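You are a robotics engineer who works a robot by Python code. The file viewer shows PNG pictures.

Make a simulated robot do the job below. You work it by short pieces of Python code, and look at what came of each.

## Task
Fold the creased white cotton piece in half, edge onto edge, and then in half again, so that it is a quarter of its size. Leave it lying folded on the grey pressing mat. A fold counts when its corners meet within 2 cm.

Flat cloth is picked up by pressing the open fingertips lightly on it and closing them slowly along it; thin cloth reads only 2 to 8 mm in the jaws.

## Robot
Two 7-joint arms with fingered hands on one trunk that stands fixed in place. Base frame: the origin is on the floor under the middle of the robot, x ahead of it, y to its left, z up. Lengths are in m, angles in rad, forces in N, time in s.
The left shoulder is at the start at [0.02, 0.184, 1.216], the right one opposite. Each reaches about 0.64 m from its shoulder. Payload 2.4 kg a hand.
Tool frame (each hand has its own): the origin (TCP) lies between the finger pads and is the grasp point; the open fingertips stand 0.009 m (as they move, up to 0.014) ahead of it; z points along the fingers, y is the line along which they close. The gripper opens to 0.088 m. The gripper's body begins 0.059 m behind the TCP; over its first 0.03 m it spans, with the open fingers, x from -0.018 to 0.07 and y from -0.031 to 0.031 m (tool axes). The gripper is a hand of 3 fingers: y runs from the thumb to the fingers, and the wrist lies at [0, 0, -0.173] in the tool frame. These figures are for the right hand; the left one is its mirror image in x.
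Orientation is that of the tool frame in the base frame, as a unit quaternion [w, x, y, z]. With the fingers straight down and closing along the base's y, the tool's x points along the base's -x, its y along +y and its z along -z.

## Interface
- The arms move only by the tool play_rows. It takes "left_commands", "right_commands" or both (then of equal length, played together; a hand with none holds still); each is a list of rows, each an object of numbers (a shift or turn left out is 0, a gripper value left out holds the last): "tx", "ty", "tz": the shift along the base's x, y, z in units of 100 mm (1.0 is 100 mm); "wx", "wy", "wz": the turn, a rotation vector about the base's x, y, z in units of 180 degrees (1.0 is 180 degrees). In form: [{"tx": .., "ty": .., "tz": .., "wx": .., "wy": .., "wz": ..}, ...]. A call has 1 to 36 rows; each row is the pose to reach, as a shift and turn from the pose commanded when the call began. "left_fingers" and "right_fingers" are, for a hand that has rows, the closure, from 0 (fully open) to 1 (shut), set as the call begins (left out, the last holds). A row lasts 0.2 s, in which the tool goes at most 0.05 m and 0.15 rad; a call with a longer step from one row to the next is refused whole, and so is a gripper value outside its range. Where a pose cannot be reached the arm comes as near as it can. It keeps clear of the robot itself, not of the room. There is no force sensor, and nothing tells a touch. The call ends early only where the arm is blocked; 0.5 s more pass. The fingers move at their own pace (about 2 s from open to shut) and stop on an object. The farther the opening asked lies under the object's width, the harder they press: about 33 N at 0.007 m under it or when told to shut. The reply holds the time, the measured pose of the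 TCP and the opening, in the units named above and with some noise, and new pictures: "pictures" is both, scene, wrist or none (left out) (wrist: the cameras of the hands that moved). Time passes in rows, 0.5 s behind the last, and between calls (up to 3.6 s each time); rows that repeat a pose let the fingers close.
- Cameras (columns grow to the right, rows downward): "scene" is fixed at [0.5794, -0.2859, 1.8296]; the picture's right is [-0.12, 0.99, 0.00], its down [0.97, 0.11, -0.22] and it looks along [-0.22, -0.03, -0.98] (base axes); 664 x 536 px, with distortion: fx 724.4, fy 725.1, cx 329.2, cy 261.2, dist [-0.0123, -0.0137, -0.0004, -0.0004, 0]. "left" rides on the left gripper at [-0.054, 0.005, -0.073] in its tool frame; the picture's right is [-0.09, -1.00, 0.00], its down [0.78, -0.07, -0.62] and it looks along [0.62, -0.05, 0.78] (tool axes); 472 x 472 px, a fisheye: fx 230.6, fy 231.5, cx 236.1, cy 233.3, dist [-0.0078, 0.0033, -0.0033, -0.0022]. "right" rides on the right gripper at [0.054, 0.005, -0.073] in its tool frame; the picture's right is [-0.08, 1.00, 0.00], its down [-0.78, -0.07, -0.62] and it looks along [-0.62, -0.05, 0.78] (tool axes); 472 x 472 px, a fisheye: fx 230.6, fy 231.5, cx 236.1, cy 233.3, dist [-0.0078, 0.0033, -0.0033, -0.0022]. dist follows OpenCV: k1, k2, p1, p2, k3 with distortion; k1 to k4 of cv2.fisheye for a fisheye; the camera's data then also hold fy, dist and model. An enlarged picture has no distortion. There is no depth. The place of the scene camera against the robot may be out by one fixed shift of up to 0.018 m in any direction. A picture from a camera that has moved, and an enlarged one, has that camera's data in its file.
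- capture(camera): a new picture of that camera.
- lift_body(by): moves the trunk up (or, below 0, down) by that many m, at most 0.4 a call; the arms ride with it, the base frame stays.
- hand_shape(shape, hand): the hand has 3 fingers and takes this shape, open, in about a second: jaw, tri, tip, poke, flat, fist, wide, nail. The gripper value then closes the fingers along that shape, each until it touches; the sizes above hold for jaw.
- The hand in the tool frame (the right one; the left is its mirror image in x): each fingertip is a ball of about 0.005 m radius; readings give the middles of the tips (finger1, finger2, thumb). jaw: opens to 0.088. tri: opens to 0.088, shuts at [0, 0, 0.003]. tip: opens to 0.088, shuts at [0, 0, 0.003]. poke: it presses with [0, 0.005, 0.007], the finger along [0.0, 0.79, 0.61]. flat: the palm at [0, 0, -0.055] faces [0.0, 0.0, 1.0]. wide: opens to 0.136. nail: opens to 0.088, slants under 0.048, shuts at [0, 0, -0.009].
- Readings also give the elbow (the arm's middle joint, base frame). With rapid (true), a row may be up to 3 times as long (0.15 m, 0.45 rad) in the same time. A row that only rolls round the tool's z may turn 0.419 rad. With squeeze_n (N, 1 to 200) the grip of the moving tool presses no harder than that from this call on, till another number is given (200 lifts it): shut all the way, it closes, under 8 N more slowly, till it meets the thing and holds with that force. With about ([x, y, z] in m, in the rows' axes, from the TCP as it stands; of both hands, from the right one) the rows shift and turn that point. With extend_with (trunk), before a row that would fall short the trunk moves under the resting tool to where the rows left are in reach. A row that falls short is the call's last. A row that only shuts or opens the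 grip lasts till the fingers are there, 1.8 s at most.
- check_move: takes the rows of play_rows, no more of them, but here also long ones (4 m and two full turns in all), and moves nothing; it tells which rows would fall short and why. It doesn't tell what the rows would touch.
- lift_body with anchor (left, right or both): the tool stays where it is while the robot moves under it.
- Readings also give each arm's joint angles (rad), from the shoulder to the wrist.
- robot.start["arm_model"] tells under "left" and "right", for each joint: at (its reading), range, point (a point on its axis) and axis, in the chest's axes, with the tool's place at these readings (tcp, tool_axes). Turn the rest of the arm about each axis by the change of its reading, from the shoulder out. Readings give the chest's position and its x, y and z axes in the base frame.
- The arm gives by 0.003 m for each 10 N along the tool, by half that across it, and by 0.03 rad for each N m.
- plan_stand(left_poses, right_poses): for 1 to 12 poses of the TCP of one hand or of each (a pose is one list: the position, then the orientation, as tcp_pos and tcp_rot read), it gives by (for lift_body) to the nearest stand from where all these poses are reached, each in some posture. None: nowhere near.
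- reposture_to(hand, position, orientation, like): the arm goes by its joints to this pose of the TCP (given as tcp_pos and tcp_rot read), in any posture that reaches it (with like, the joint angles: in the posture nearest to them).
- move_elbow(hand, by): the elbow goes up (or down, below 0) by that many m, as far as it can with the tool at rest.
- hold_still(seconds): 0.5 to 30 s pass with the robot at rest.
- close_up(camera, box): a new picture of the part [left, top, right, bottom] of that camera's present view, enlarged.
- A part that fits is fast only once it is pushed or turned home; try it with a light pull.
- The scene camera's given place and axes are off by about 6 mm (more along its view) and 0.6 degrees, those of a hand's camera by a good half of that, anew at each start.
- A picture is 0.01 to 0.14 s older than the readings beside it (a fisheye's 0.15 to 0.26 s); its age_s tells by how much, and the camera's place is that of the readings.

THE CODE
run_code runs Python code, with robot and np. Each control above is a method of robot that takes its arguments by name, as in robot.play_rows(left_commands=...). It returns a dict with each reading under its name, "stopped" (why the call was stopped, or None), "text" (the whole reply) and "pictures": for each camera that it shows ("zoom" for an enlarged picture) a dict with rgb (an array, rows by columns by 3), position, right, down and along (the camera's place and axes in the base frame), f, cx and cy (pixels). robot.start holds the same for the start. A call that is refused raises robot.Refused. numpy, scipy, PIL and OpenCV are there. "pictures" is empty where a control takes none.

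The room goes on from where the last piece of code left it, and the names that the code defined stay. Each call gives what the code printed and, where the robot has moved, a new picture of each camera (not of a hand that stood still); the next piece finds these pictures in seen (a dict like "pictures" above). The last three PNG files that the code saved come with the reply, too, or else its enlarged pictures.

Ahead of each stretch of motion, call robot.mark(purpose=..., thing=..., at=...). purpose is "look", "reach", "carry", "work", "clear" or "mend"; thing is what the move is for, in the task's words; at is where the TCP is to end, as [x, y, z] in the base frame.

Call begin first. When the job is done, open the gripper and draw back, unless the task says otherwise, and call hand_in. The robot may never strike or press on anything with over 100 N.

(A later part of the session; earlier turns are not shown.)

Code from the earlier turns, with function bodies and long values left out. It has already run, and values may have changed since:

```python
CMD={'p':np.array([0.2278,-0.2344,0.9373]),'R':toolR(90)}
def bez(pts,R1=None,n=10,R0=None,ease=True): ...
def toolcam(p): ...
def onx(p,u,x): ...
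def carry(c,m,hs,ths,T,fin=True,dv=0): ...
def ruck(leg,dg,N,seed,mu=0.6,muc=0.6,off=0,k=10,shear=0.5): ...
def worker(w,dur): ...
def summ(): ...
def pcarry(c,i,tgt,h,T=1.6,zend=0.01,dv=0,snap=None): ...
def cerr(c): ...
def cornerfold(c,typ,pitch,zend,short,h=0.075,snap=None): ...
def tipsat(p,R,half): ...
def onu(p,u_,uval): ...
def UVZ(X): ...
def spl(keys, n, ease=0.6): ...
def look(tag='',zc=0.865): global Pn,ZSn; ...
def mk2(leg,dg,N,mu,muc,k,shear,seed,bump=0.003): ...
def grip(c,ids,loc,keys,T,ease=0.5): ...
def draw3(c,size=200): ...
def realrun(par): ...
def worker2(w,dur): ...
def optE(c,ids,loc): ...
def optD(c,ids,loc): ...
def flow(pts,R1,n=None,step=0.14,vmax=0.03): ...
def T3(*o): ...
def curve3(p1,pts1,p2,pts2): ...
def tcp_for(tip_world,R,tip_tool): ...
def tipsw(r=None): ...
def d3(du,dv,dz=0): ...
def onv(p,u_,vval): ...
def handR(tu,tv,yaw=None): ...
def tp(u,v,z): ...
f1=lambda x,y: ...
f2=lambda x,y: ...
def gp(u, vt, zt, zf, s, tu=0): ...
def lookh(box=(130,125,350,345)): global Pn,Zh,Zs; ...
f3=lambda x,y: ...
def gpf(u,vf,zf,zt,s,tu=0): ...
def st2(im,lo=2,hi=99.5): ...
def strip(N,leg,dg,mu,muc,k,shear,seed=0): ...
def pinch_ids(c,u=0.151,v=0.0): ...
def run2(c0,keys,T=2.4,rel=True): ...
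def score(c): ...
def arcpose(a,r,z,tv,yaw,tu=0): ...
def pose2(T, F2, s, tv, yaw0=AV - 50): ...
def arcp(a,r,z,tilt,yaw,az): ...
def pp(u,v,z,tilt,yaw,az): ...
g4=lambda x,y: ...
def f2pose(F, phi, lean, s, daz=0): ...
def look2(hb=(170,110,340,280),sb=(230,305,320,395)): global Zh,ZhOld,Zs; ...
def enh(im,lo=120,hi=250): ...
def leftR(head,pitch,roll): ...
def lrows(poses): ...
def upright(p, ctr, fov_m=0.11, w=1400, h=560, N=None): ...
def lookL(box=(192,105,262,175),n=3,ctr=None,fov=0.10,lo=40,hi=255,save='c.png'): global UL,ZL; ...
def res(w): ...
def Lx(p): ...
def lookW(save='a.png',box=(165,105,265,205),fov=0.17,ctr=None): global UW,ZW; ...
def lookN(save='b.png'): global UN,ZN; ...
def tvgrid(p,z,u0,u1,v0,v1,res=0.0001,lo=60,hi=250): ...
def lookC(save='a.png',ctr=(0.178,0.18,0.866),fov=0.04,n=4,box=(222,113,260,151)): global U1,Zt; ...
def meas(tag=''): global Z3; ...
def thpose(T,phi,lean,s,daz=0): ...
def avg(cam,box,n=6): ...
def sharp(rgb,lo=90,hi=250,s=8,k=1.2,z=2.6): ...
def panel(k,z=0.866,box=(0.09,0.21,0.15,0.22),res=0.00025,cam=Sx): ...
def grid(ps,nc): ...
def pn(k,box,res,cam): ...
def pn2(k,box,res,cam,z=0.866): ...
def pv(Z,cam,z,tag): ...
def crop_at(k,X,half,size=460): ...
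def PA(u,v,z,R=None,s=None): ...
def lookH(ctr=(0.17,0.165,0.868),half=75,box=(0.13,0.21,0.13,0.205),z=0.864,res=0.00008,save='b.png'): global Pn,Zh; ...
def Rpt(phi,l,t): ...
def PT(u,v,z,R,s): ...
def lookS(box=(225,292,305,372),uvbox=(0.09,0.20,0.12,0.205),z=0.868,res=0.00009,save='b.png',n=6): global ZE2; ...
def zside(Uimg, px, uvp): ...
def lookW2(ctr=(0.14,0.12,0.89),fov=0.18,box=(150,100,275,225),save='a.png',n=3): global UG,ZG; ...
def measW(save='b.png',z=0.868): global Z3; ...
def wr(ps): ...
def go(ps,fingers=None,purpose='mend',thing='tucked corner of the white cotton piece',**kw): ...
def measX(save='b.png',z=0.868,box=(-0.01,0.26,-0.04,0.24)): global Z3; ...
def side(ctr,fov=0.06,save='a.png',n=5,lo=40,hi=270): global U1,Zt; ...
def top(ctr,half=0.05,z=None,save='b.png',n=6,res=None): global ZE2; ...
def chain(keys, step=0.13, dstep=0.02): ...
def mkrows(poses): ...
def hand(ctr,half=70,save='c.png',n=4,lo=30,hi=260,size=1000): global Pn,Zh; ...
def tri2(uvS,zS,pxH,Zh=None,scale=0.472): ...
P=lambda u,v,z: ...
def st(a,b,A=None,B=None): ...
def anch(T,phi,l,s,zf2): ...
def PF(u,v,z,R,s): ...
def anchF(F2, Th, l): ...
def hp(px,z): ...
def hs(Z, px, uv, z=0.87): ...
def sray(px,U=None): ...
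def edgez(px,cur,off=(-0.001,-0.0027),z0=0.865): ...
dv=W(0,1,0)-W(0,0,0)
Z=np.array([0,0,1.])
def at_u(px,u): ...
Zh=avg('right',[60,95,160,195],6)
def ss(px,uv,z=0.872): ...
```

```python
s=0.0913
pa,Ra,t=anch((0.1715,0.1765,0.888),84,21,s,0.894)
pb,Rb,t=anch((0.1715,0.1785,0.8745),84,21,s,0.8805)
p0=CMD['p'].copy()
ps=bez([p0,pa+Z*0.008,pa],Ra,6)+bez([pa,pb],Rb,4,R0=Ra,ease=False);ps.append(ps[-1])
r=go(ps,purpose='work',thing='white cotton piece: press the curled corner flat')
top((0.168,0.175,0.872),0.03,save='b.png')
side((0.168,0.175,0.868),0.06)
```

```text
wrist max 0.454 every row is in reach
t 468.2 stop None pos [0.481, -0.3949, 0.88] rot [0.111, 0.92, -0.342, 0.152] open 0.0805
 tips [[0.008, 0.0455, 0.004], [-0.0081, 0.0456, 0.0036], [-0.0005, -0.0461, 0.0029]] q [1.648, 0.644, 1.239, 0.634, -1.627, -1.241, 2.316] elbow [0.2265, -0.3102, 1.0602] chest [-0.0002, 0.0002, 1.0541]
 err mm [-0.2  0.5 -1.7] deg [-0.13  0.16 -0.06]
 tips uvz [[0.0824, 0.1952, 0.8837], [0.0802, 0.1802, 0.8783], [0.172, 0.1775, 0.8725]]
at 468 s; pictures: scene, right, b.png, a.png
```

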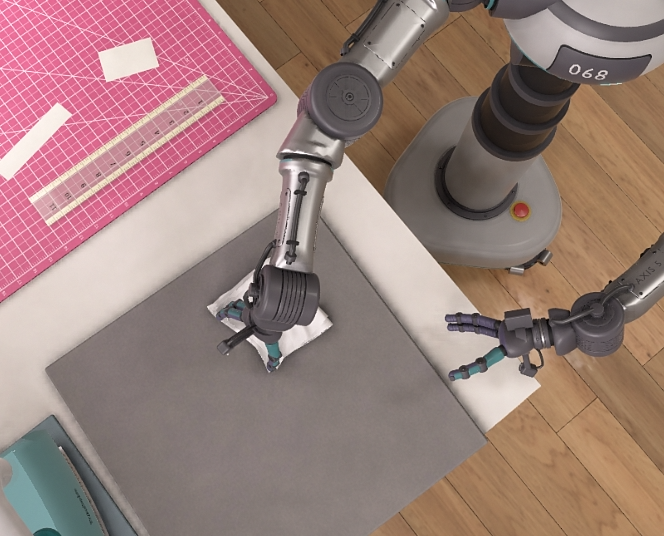

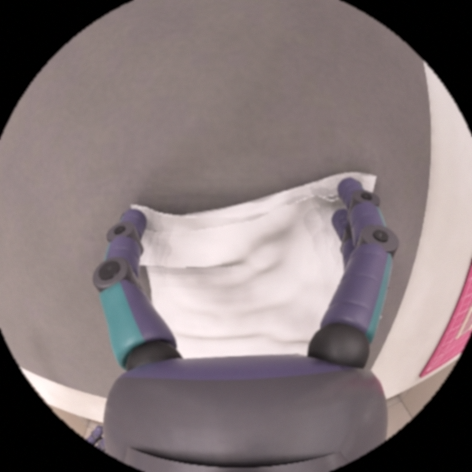

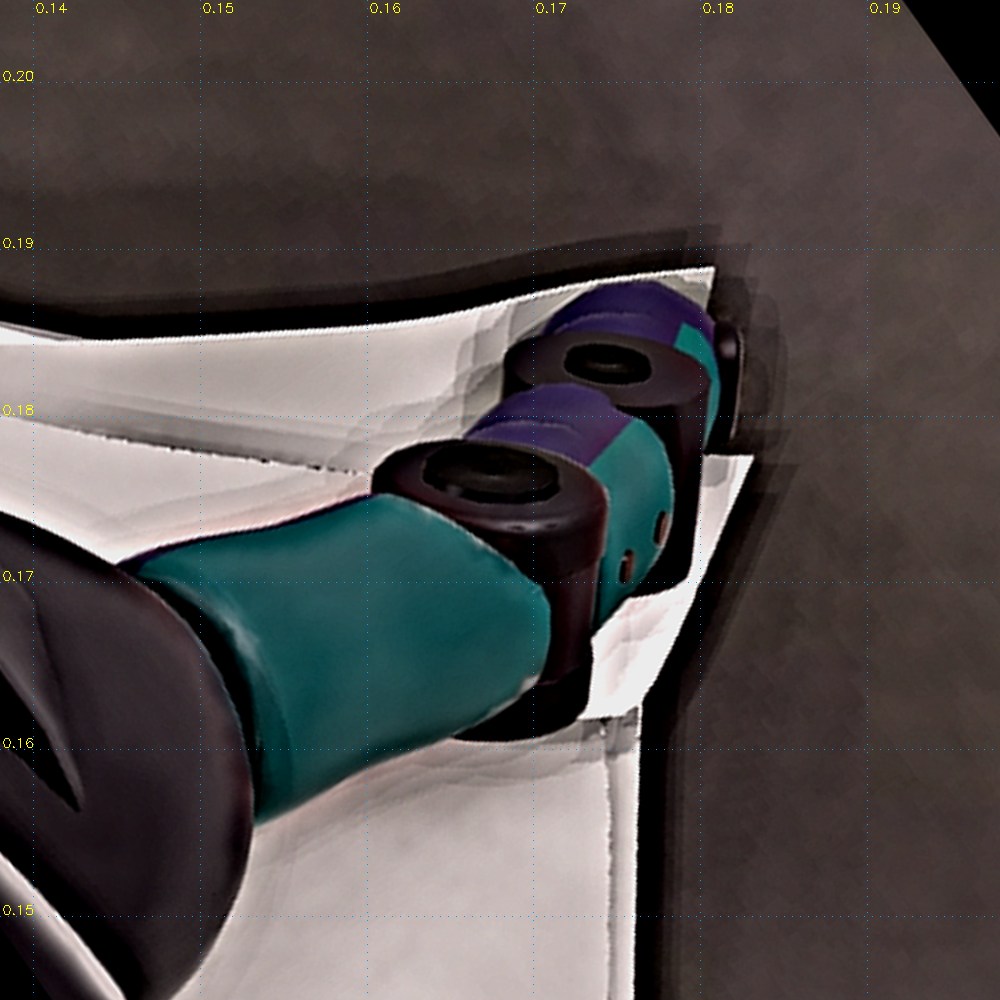

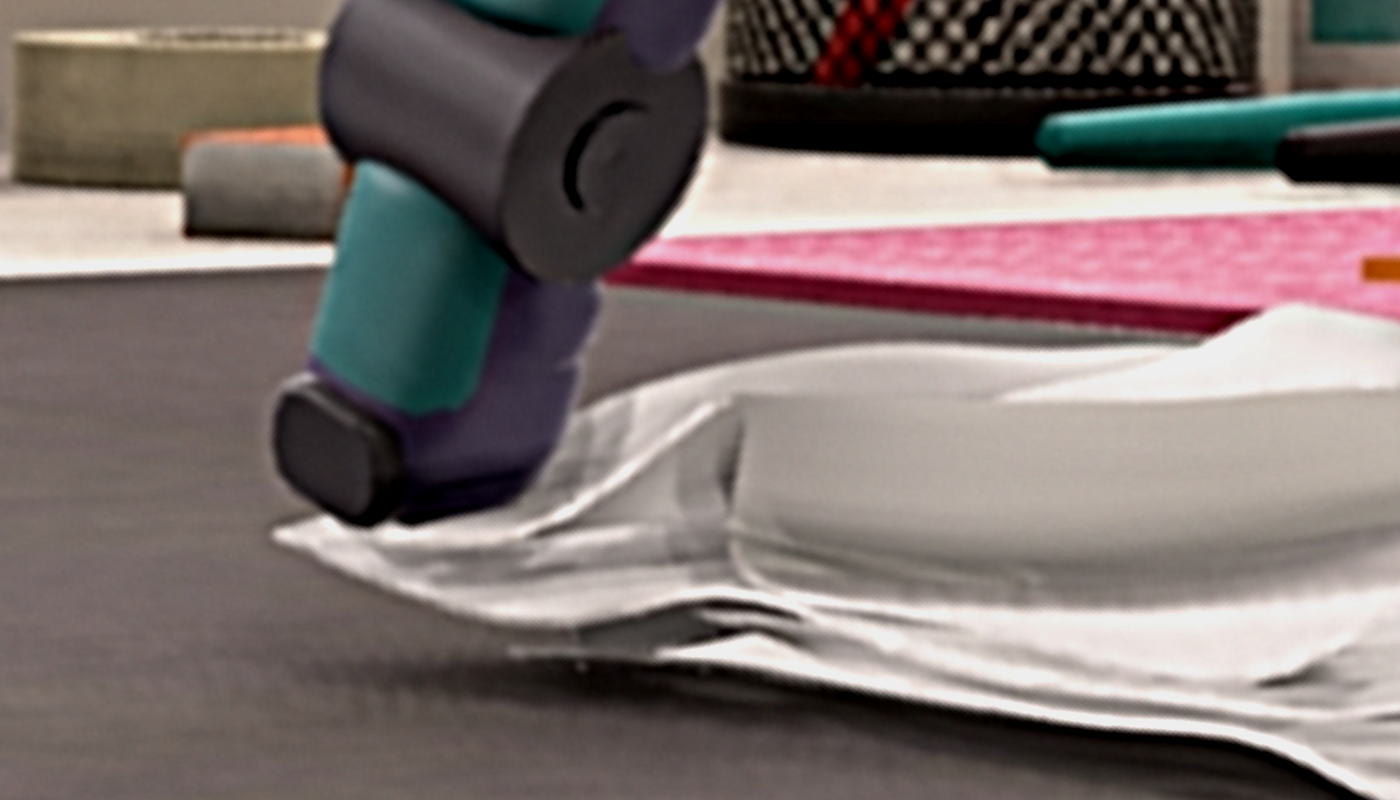

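```python
pc,Rc,t=anch((0.1715,0.1805,0.8668),84,21,s,0.875)
ps=bez([CMD['p'],pc],Rc,3,ease=False);ps+= [ps[-1]]*2
r=go(ps,purpose='work',thing='white cotton piece: press the curled corner flat')
top((0.168,0.175,0.872),0.03,save='b.png')
side((0.168,0.175,0.868),0.06)
```

```text
wrist max 0.458 every row is in reach
t 469.3 stop None pos [0.483, -0.3952, 0.8771] rot [0.119, 0.921, -0.339, 0.15] open 0.0804
 tips [[0.008, 0.0455, 0.004], [-0.0081, 0.0456, 0.0036], [-0.0006, -0.0467, 0.0034]] q [1.621, 0.597, 1.237, 0.546, -1.618, -1.237, 2.278] elbow [0.2336, -0.301, 1.0589] chest [-0.0006, 0.0004, 1.0542]
 err mm [0.3 1.5 2. ] deg [ 0.1  -0.19  0.13]
 tips uvz [[0.0838, 0.1969, 0.8816], [0.0815, 0.1819, 0.8762], [0.1737, 0.179, 0.8682]]
at 469 s; pictures: scene, right, b.png, a.png
```

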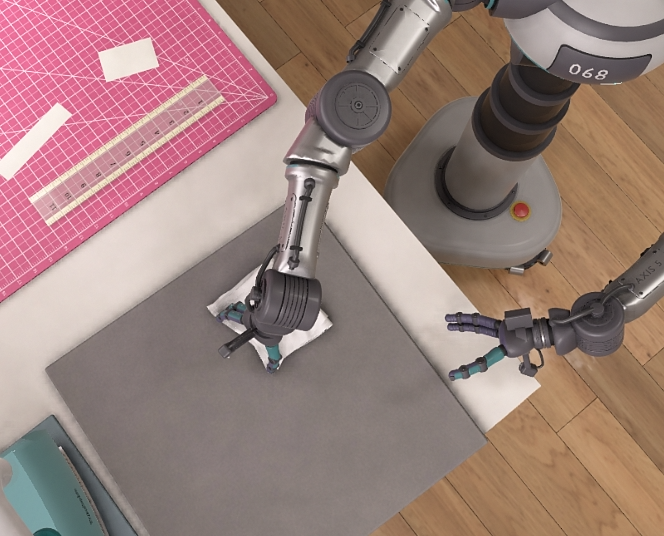

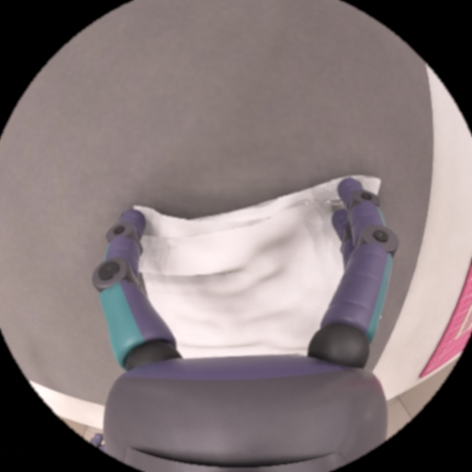

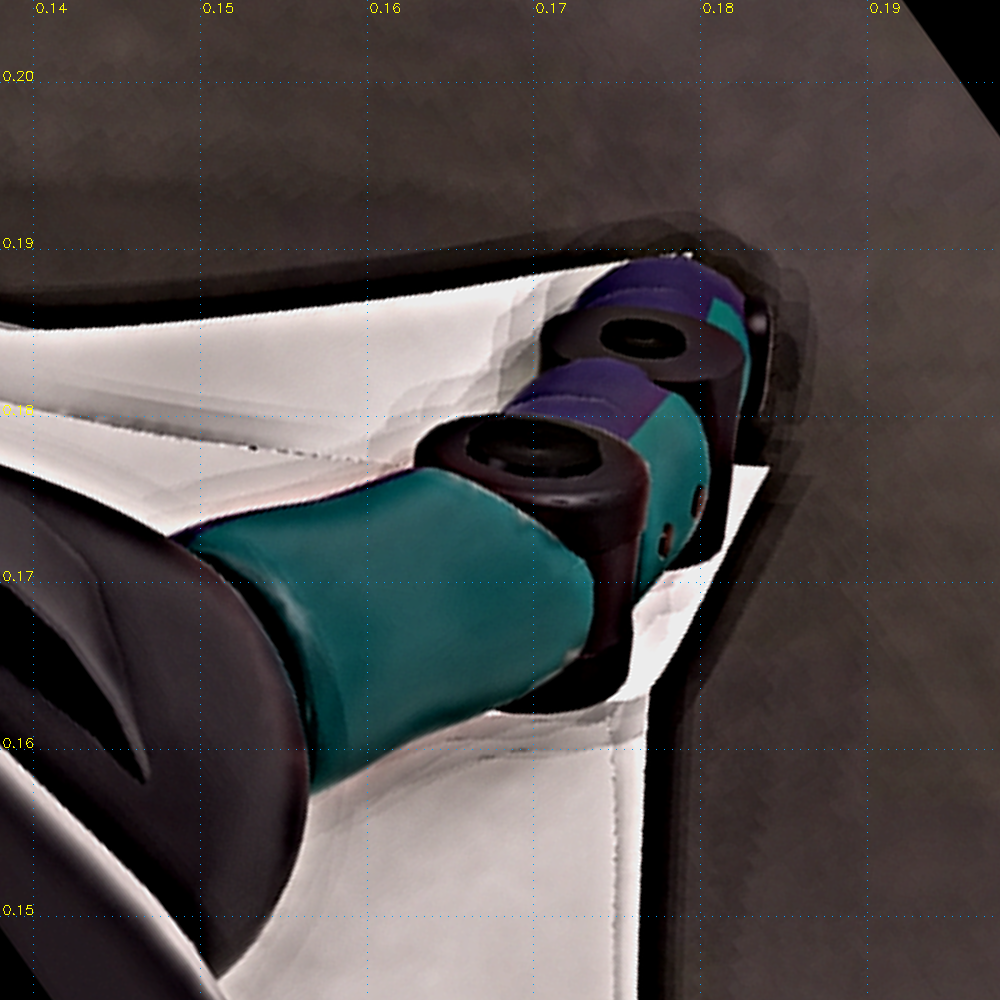

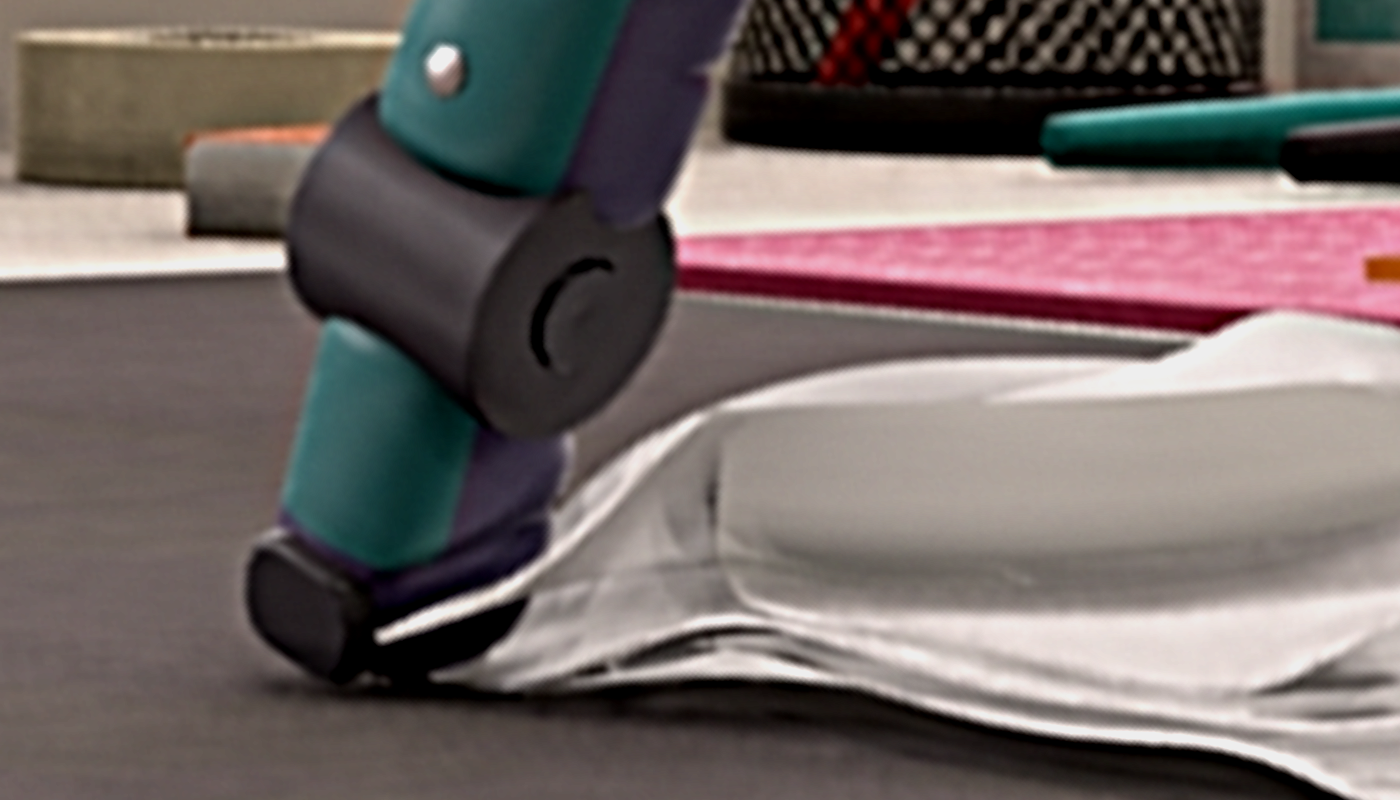

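```python
p0=CMD['p'].copy()
ps=bez([p0,p0+Z*0.03,p0+Z*0.042,p0+Z*0.042-dv*0.035],None,7);ps+= [ps[-1]]*2
r=go(ps,purpose='clear',thing='white cotton piece')
top((0.168,0.175,0.872),0.03,save='b.png')
side((0.168,0.175,0.868),0.05,n=8)
hand((0.172,0.178,0.87),40,save='c.png')
```

```text
wrist max 0.457 every row is in reach
t 471.2 stop None pos [0.4595, -0.3701, 0.9185] rot [0.122, 0.921, -0.34, 0.148] open 0.0805
 tips [[0.008, 0.0455, 0.004], [-0.0081, 0.0456, 0.0036], [0.0001, -0.0461, 0.0029]] q [1.798, 0.778, 1.232, 1.025, -1.714, -1.391, 2.534] elbow [0.2037, -0.3361, 1.0835] chest [0.0002, -0.0013, 1.0531]
 err mm [0.3 0.7 1.4] deg [-0.12  0.13 -0.05]
 tips uvz [[0.0832, 0.1624, 0.9233], [0.0809, 0.1474, 0.9179], [0.1726, 0.1452, 0.9101]]
at 471 s; pictures: scene, right, b.png, a.png, c.png
```

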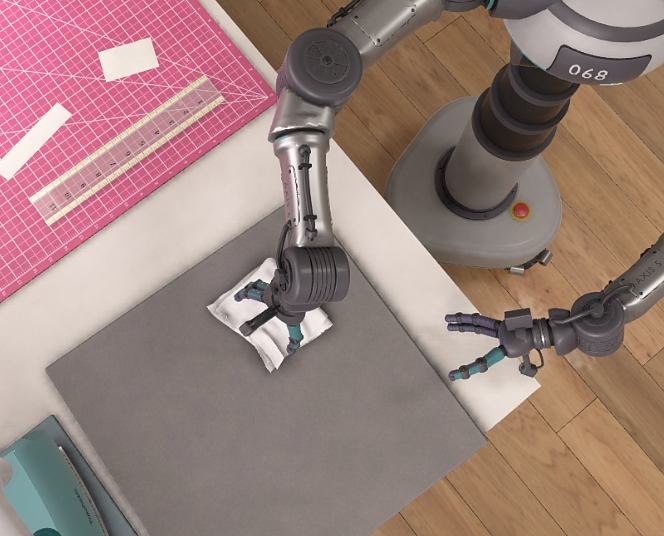

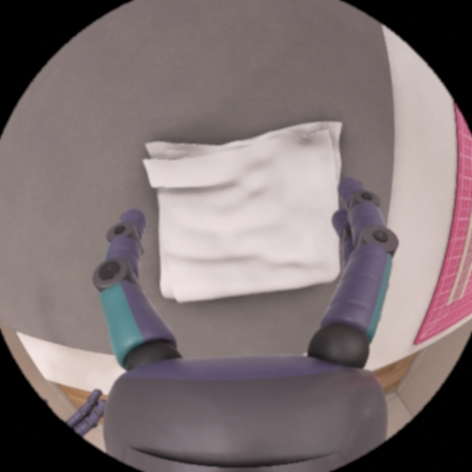

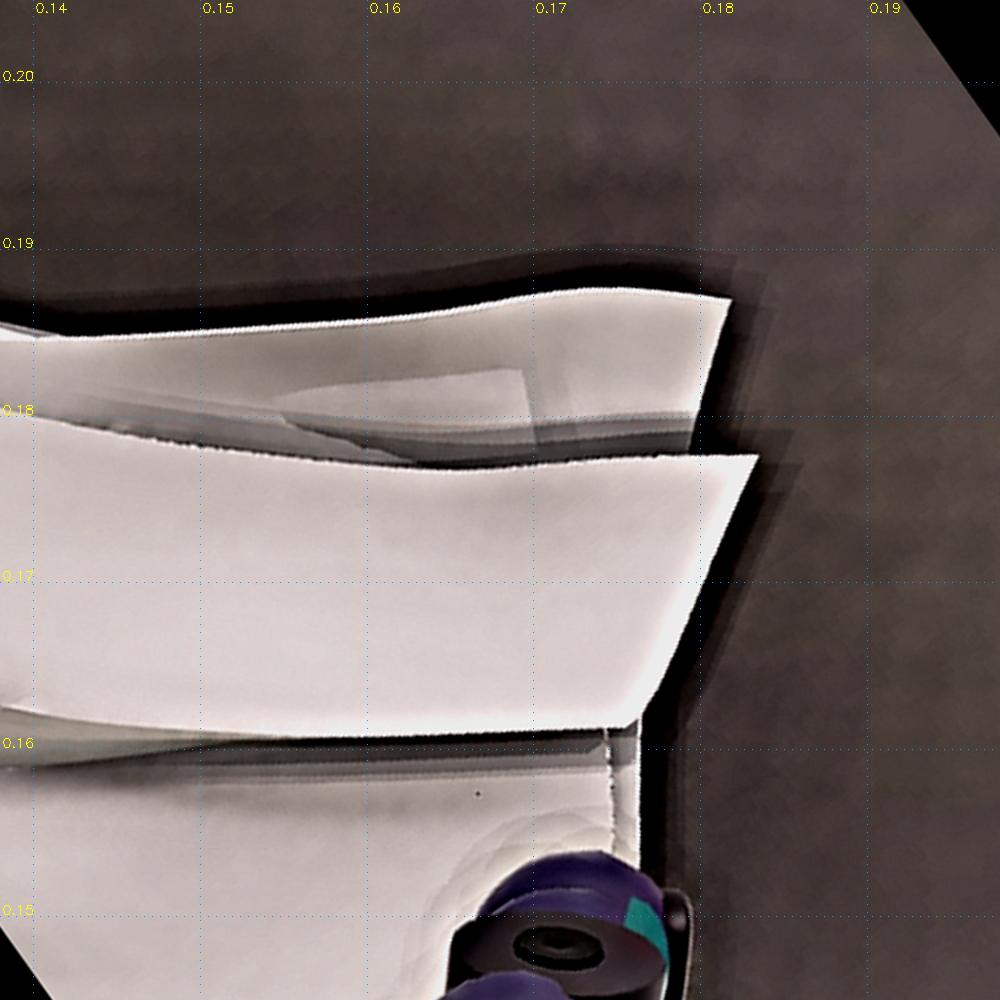

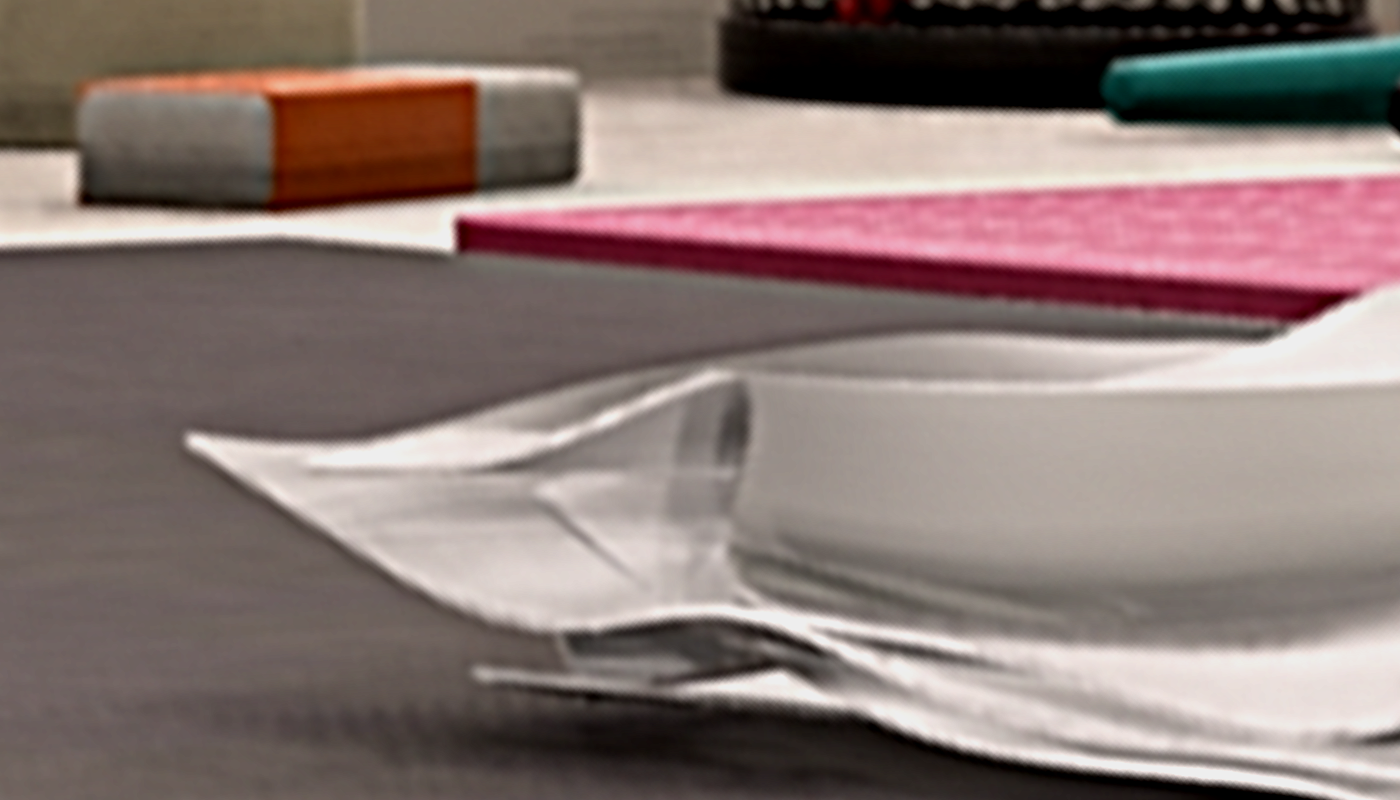

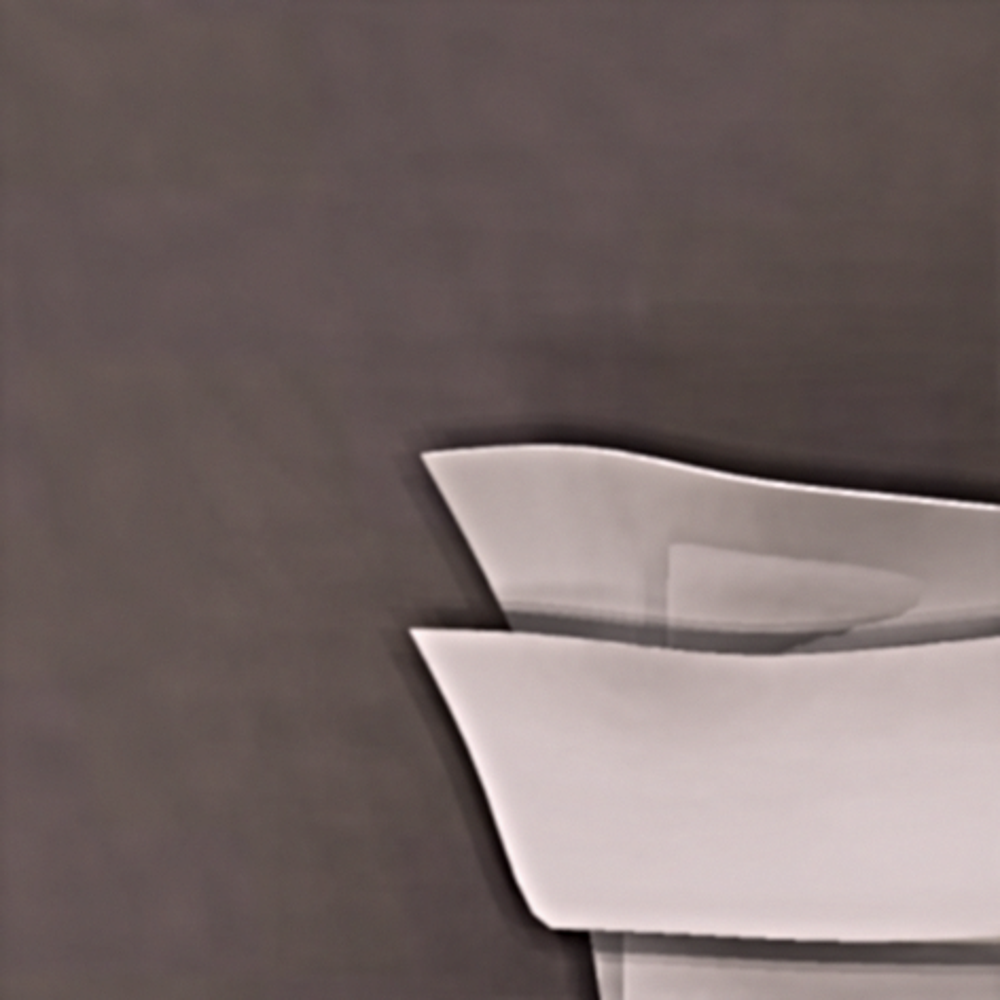

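```python
A_=ss((186,438),(0.1819,0.187));B_=ss((304,462),(0.1836,0.1777));print(A_,B_)
A0=A_[0];B0=B_[0]
for u in (0.168,0.170,0.172,0.174,0.176,0.178):
    C0=at_u((472,675),u);D0=at_u((570,672),u)
    print(u,'C',C0,'AC %.1f BC %.1f'%(1e3*np.linalg.norm(A0-C0),1e3*np.linalg.norm(B0-C0)),'D',D0,'AD %.1f BD %.1f'%(1e3*np.linalg.norm(A0-D0),1e3*np.linalg.norm(B0-D0)))
side((0.172,0.175,0.864),0.028,n=12,lo=60,hi=260)
```

```text
(array([0.1818, 0.1874, 0.8665]), array([0.1814, 0.1871, 0.8665])) (array([0.1832, 0.1779, 0.8666]), array([0.1831, 0.1778, 0.8666]))
0.168 C [0.168  0.189  0.8566] AC 17.1 BC 21.3 D [0.168  0.1829 0.8573] AD 17.2 BD 18.5
0.17 C [0.17   0.1862 0.857 ] AC 15.2 BC 18.3 D [0.17   0.1801 0.8578] AD 16.4 BD 16.0
0.172 C [0.172  0.1834 0.8575] AC 13.9 BC 15.4 D [0.172  0.1774 0.8583] AD 16.2 BD 13.9
0.174 C [0.174  0.1806 0.858 ] AC 13.4 BC 12.9 D [0.174  0.1747 0.8587] AD 16.8 BD 12.5
0.176 C [0.176  0.1779 0.8584] AC 13.8 BC 10.9 D [0.176  0.172  0.8592] AD 18.0 BD 11.9
0.178 C [0.178  0.1751 0.8589] AC 14.9 BC 9.7 D [0.178  0.1693 0.8597] AD 19.7 BD 12.2
at 471 s; pictures: a.png
```

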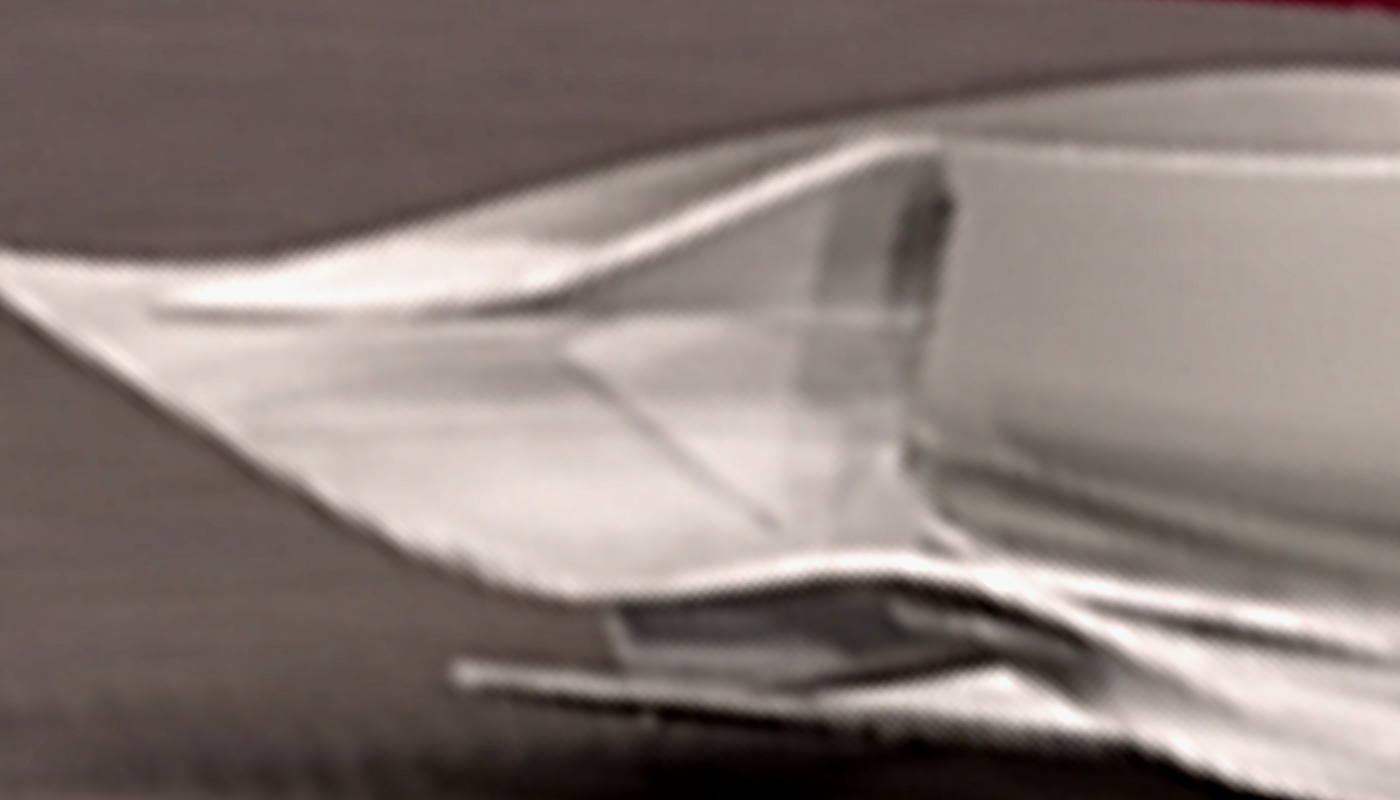

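```python
measX(z=0.872,box=(0.02,0.24,0.02,0.24))
hand((0.115,0.14,0.872),115,save='c.png',lo=110,hi=250)
side((0.12,0.14,0.87),0.19,n=6)
```

```text
at 471 s; pictures: b.png, c.png, a.png
```

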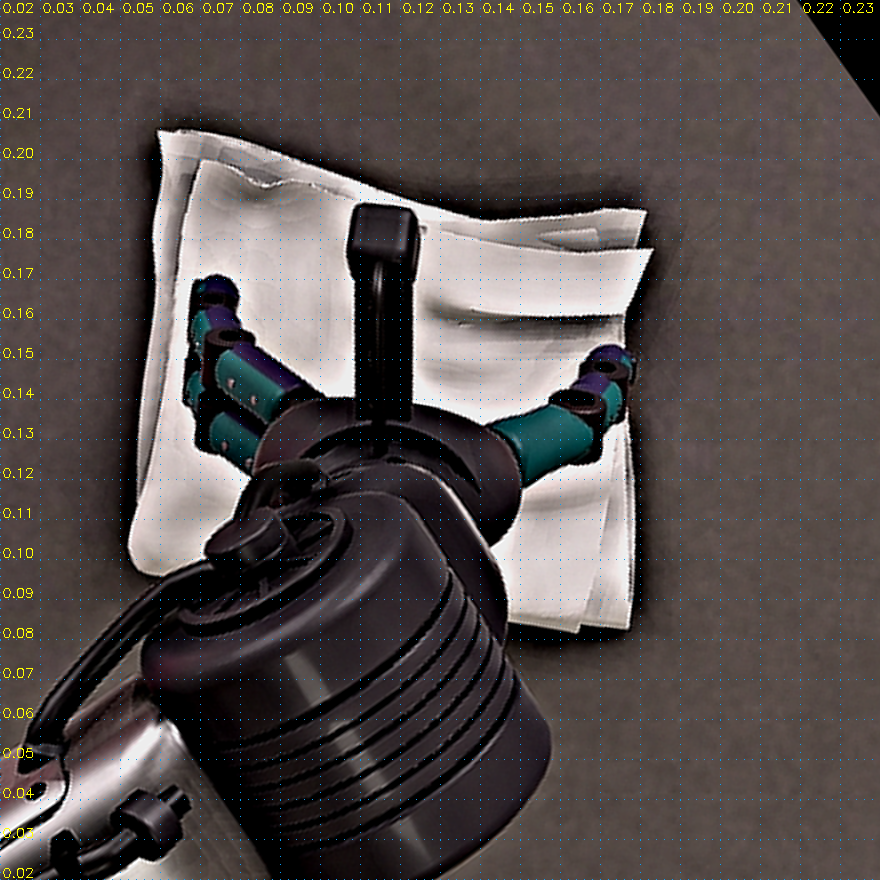

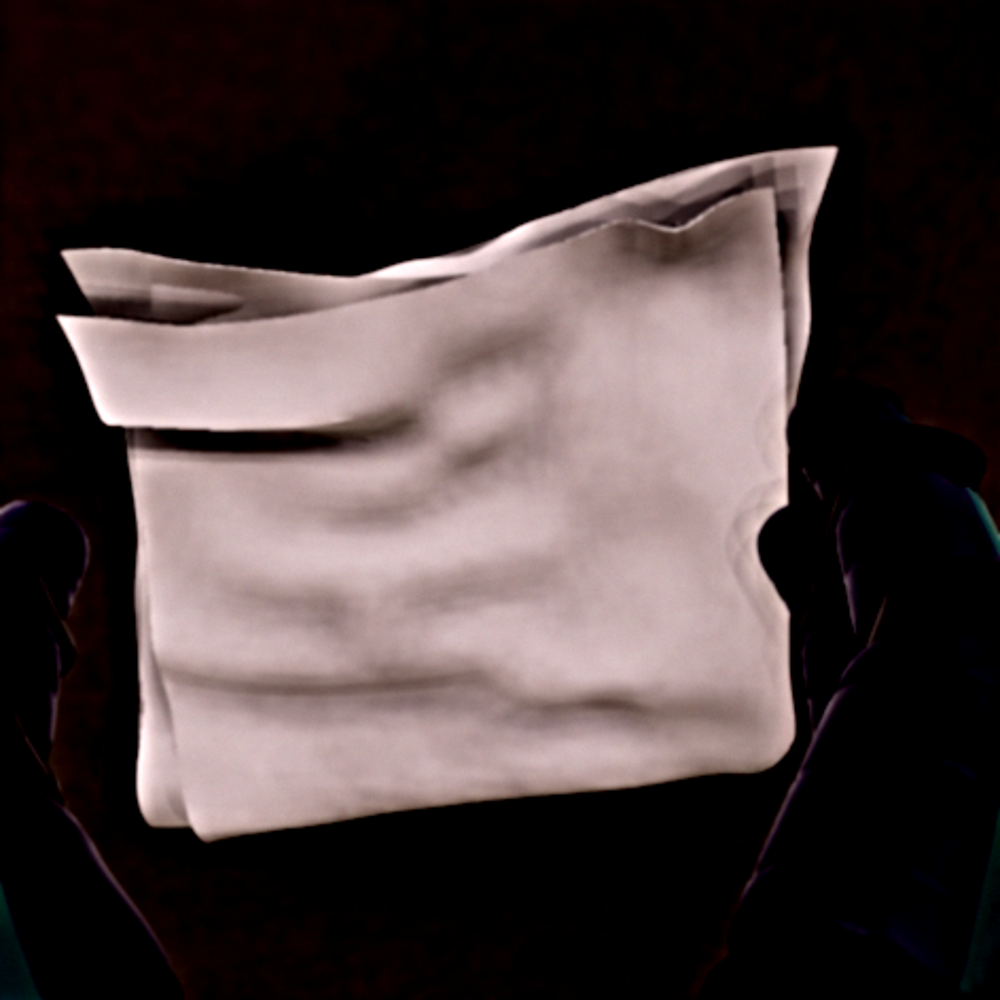

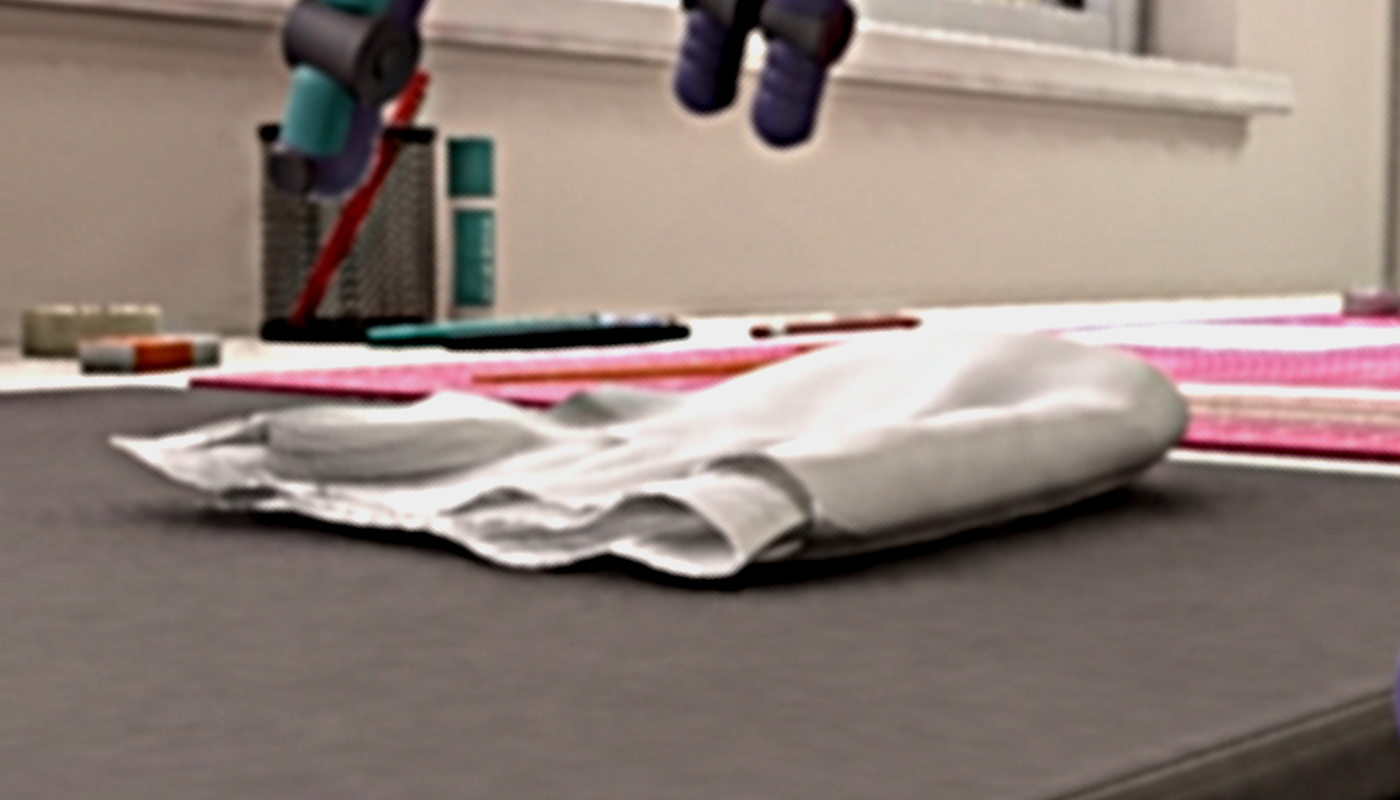

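```python
def fpose(F2,zth,l=2,phi=84,s=0.0913):
    dz=zth-F2[2];h=np.sqrt(s**2+0.008**2-dz**2);a=np.radians(phi)+np.arctan2(0.008,s)
    return anchF(F2,(F2[0]+h*np.sin(a),F2[1]-h*np.cos(a),zth),l)
pa,Ra,xa=fpose((0.072,0.1105,0.896),0.908);pb,Rb,xb=fpose((0.0715,0.1085,0.879),0.892);print(xa,xb)
print(UVZ(tipsat(pb,Rb,xb[2]/2)).round(4))
p0=CMD['p'].copy()
ps=bez([p0,pa+Z*0.012,pa],Ra,7)+bez([pa,pb],Rb,4,R0=Ra,ease=False);ps.append(ps[-1])
r=go(ps,purpose='work',thing='white cotton piece: press the second fold flat')
measX(z=0.872,box=(0.02,0.24,0.02,0.24))
side((0.12,0.14,0.87),0.19,n=6)
```

```text
[83.95948834 -7.37726771  0.0913    ] [83.95180755 -8.01078885  0.0913    ]
[[0.0731 0.1244 0.8796]
 [0.0715 0.1085 0.879 ]
 [0.1622 0.1069 0.892 ]]
wrist max 0.429 every row is in reach
t 473.9 stop None pos [0.4279, -0.3484, 0.8878] rot [-0.06, 0.931, -0.358, 0.042] open 0.0805
 tips [[0.008, 0.0455, 0.004], [-0.0081, 0.0456, 0.0036], [0.0001, -0.0461, 0.0029]] q [1.717, 0.916, 1.323, 1.03, -1.356, -1.377, 2.393] elbow [0.1861, -0.3586, 1.0721] chest [0.0001, -0.0013, 1.0531]
 err mm [ 1.2  1.2 -0.8] deg [ 0.08 -0.12 -0.18]
 tips uvz [[0.0751, 0.1242, 0.8777], [0.0733, 0.1082, 0.8775], [0.1643, 0.107, 0.8915]]
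at 474 s; pictures: scene, right, b.png, a.png
```

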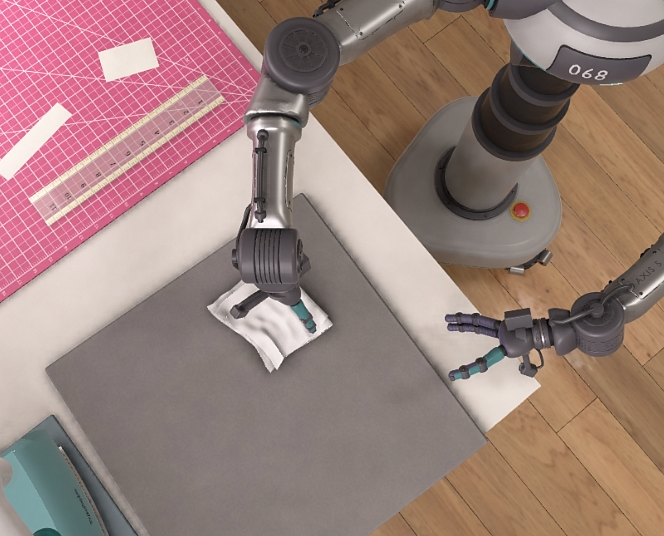

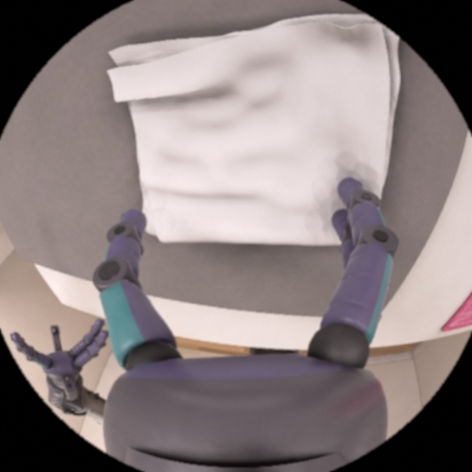

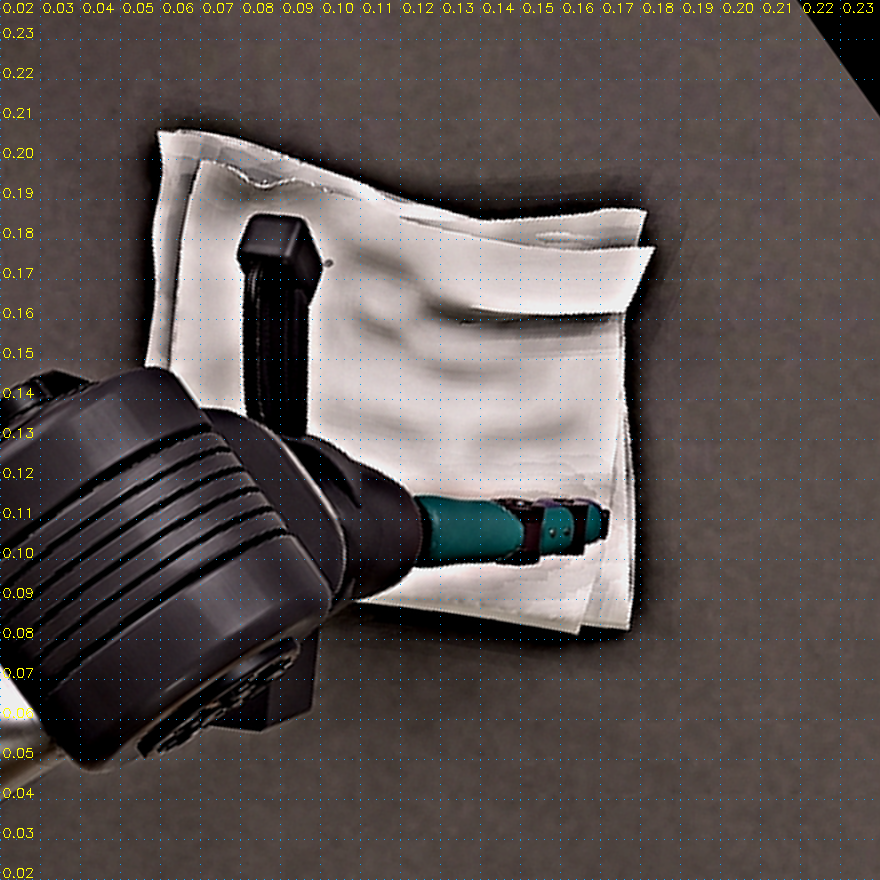

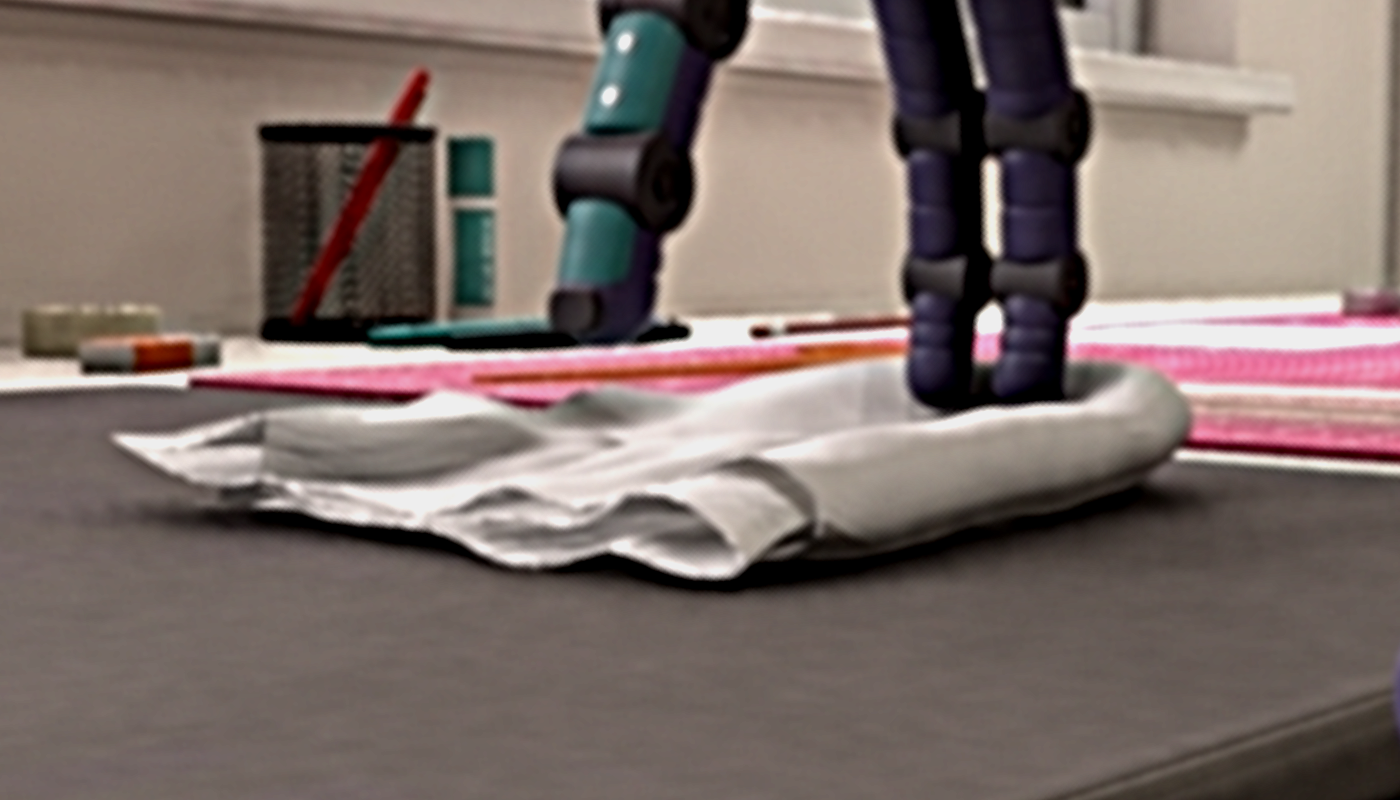

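```python
pc,Rc,xc=fpose((0.0688,0.1055,0.8700),0.8845)
ps=bez([CMD['p'],pc],Rc,4,ease=False);ps+=[ps[-1]]*2
r=go(ps,purpose='work',thing='white cotton piece: press the second fold flat')
measX(z=0.872,box=(0.02,0.24,0.02,0.24))
side((0.12,0.14,0.87),0.19,n=6)
```

```text
wrist max 0.425 every row is in reach
t 475.2 stop None pos [0.4237, -0.3478, 0.8808] rot [-0.066, 0.931, -0.357, 0.043] open 0.0805
 tips [[0.008, 0.0455, 0.004], [-0.0081, 0.0456, 0.0036], [0.0001, -0.0461, 0.0029]] q [1.707, 0.951, 1.316, 1.087, -1.356, -1.342, 2.41] elbow [0.1789, -0.3636, 1.0682] chest [0.0001, -0.0013, 1.0531]
 err mm [1.1 1.5 0.5] deg [-0.04  0.15 -0.06]
 tips uvz [[0.0725, 0.121, 0.8701], [0.0707, 0.105, 0.87], [0.1616, 0.1037, 0.885]]
at 475 s; pictures: scene, right, b.png, a.png
```

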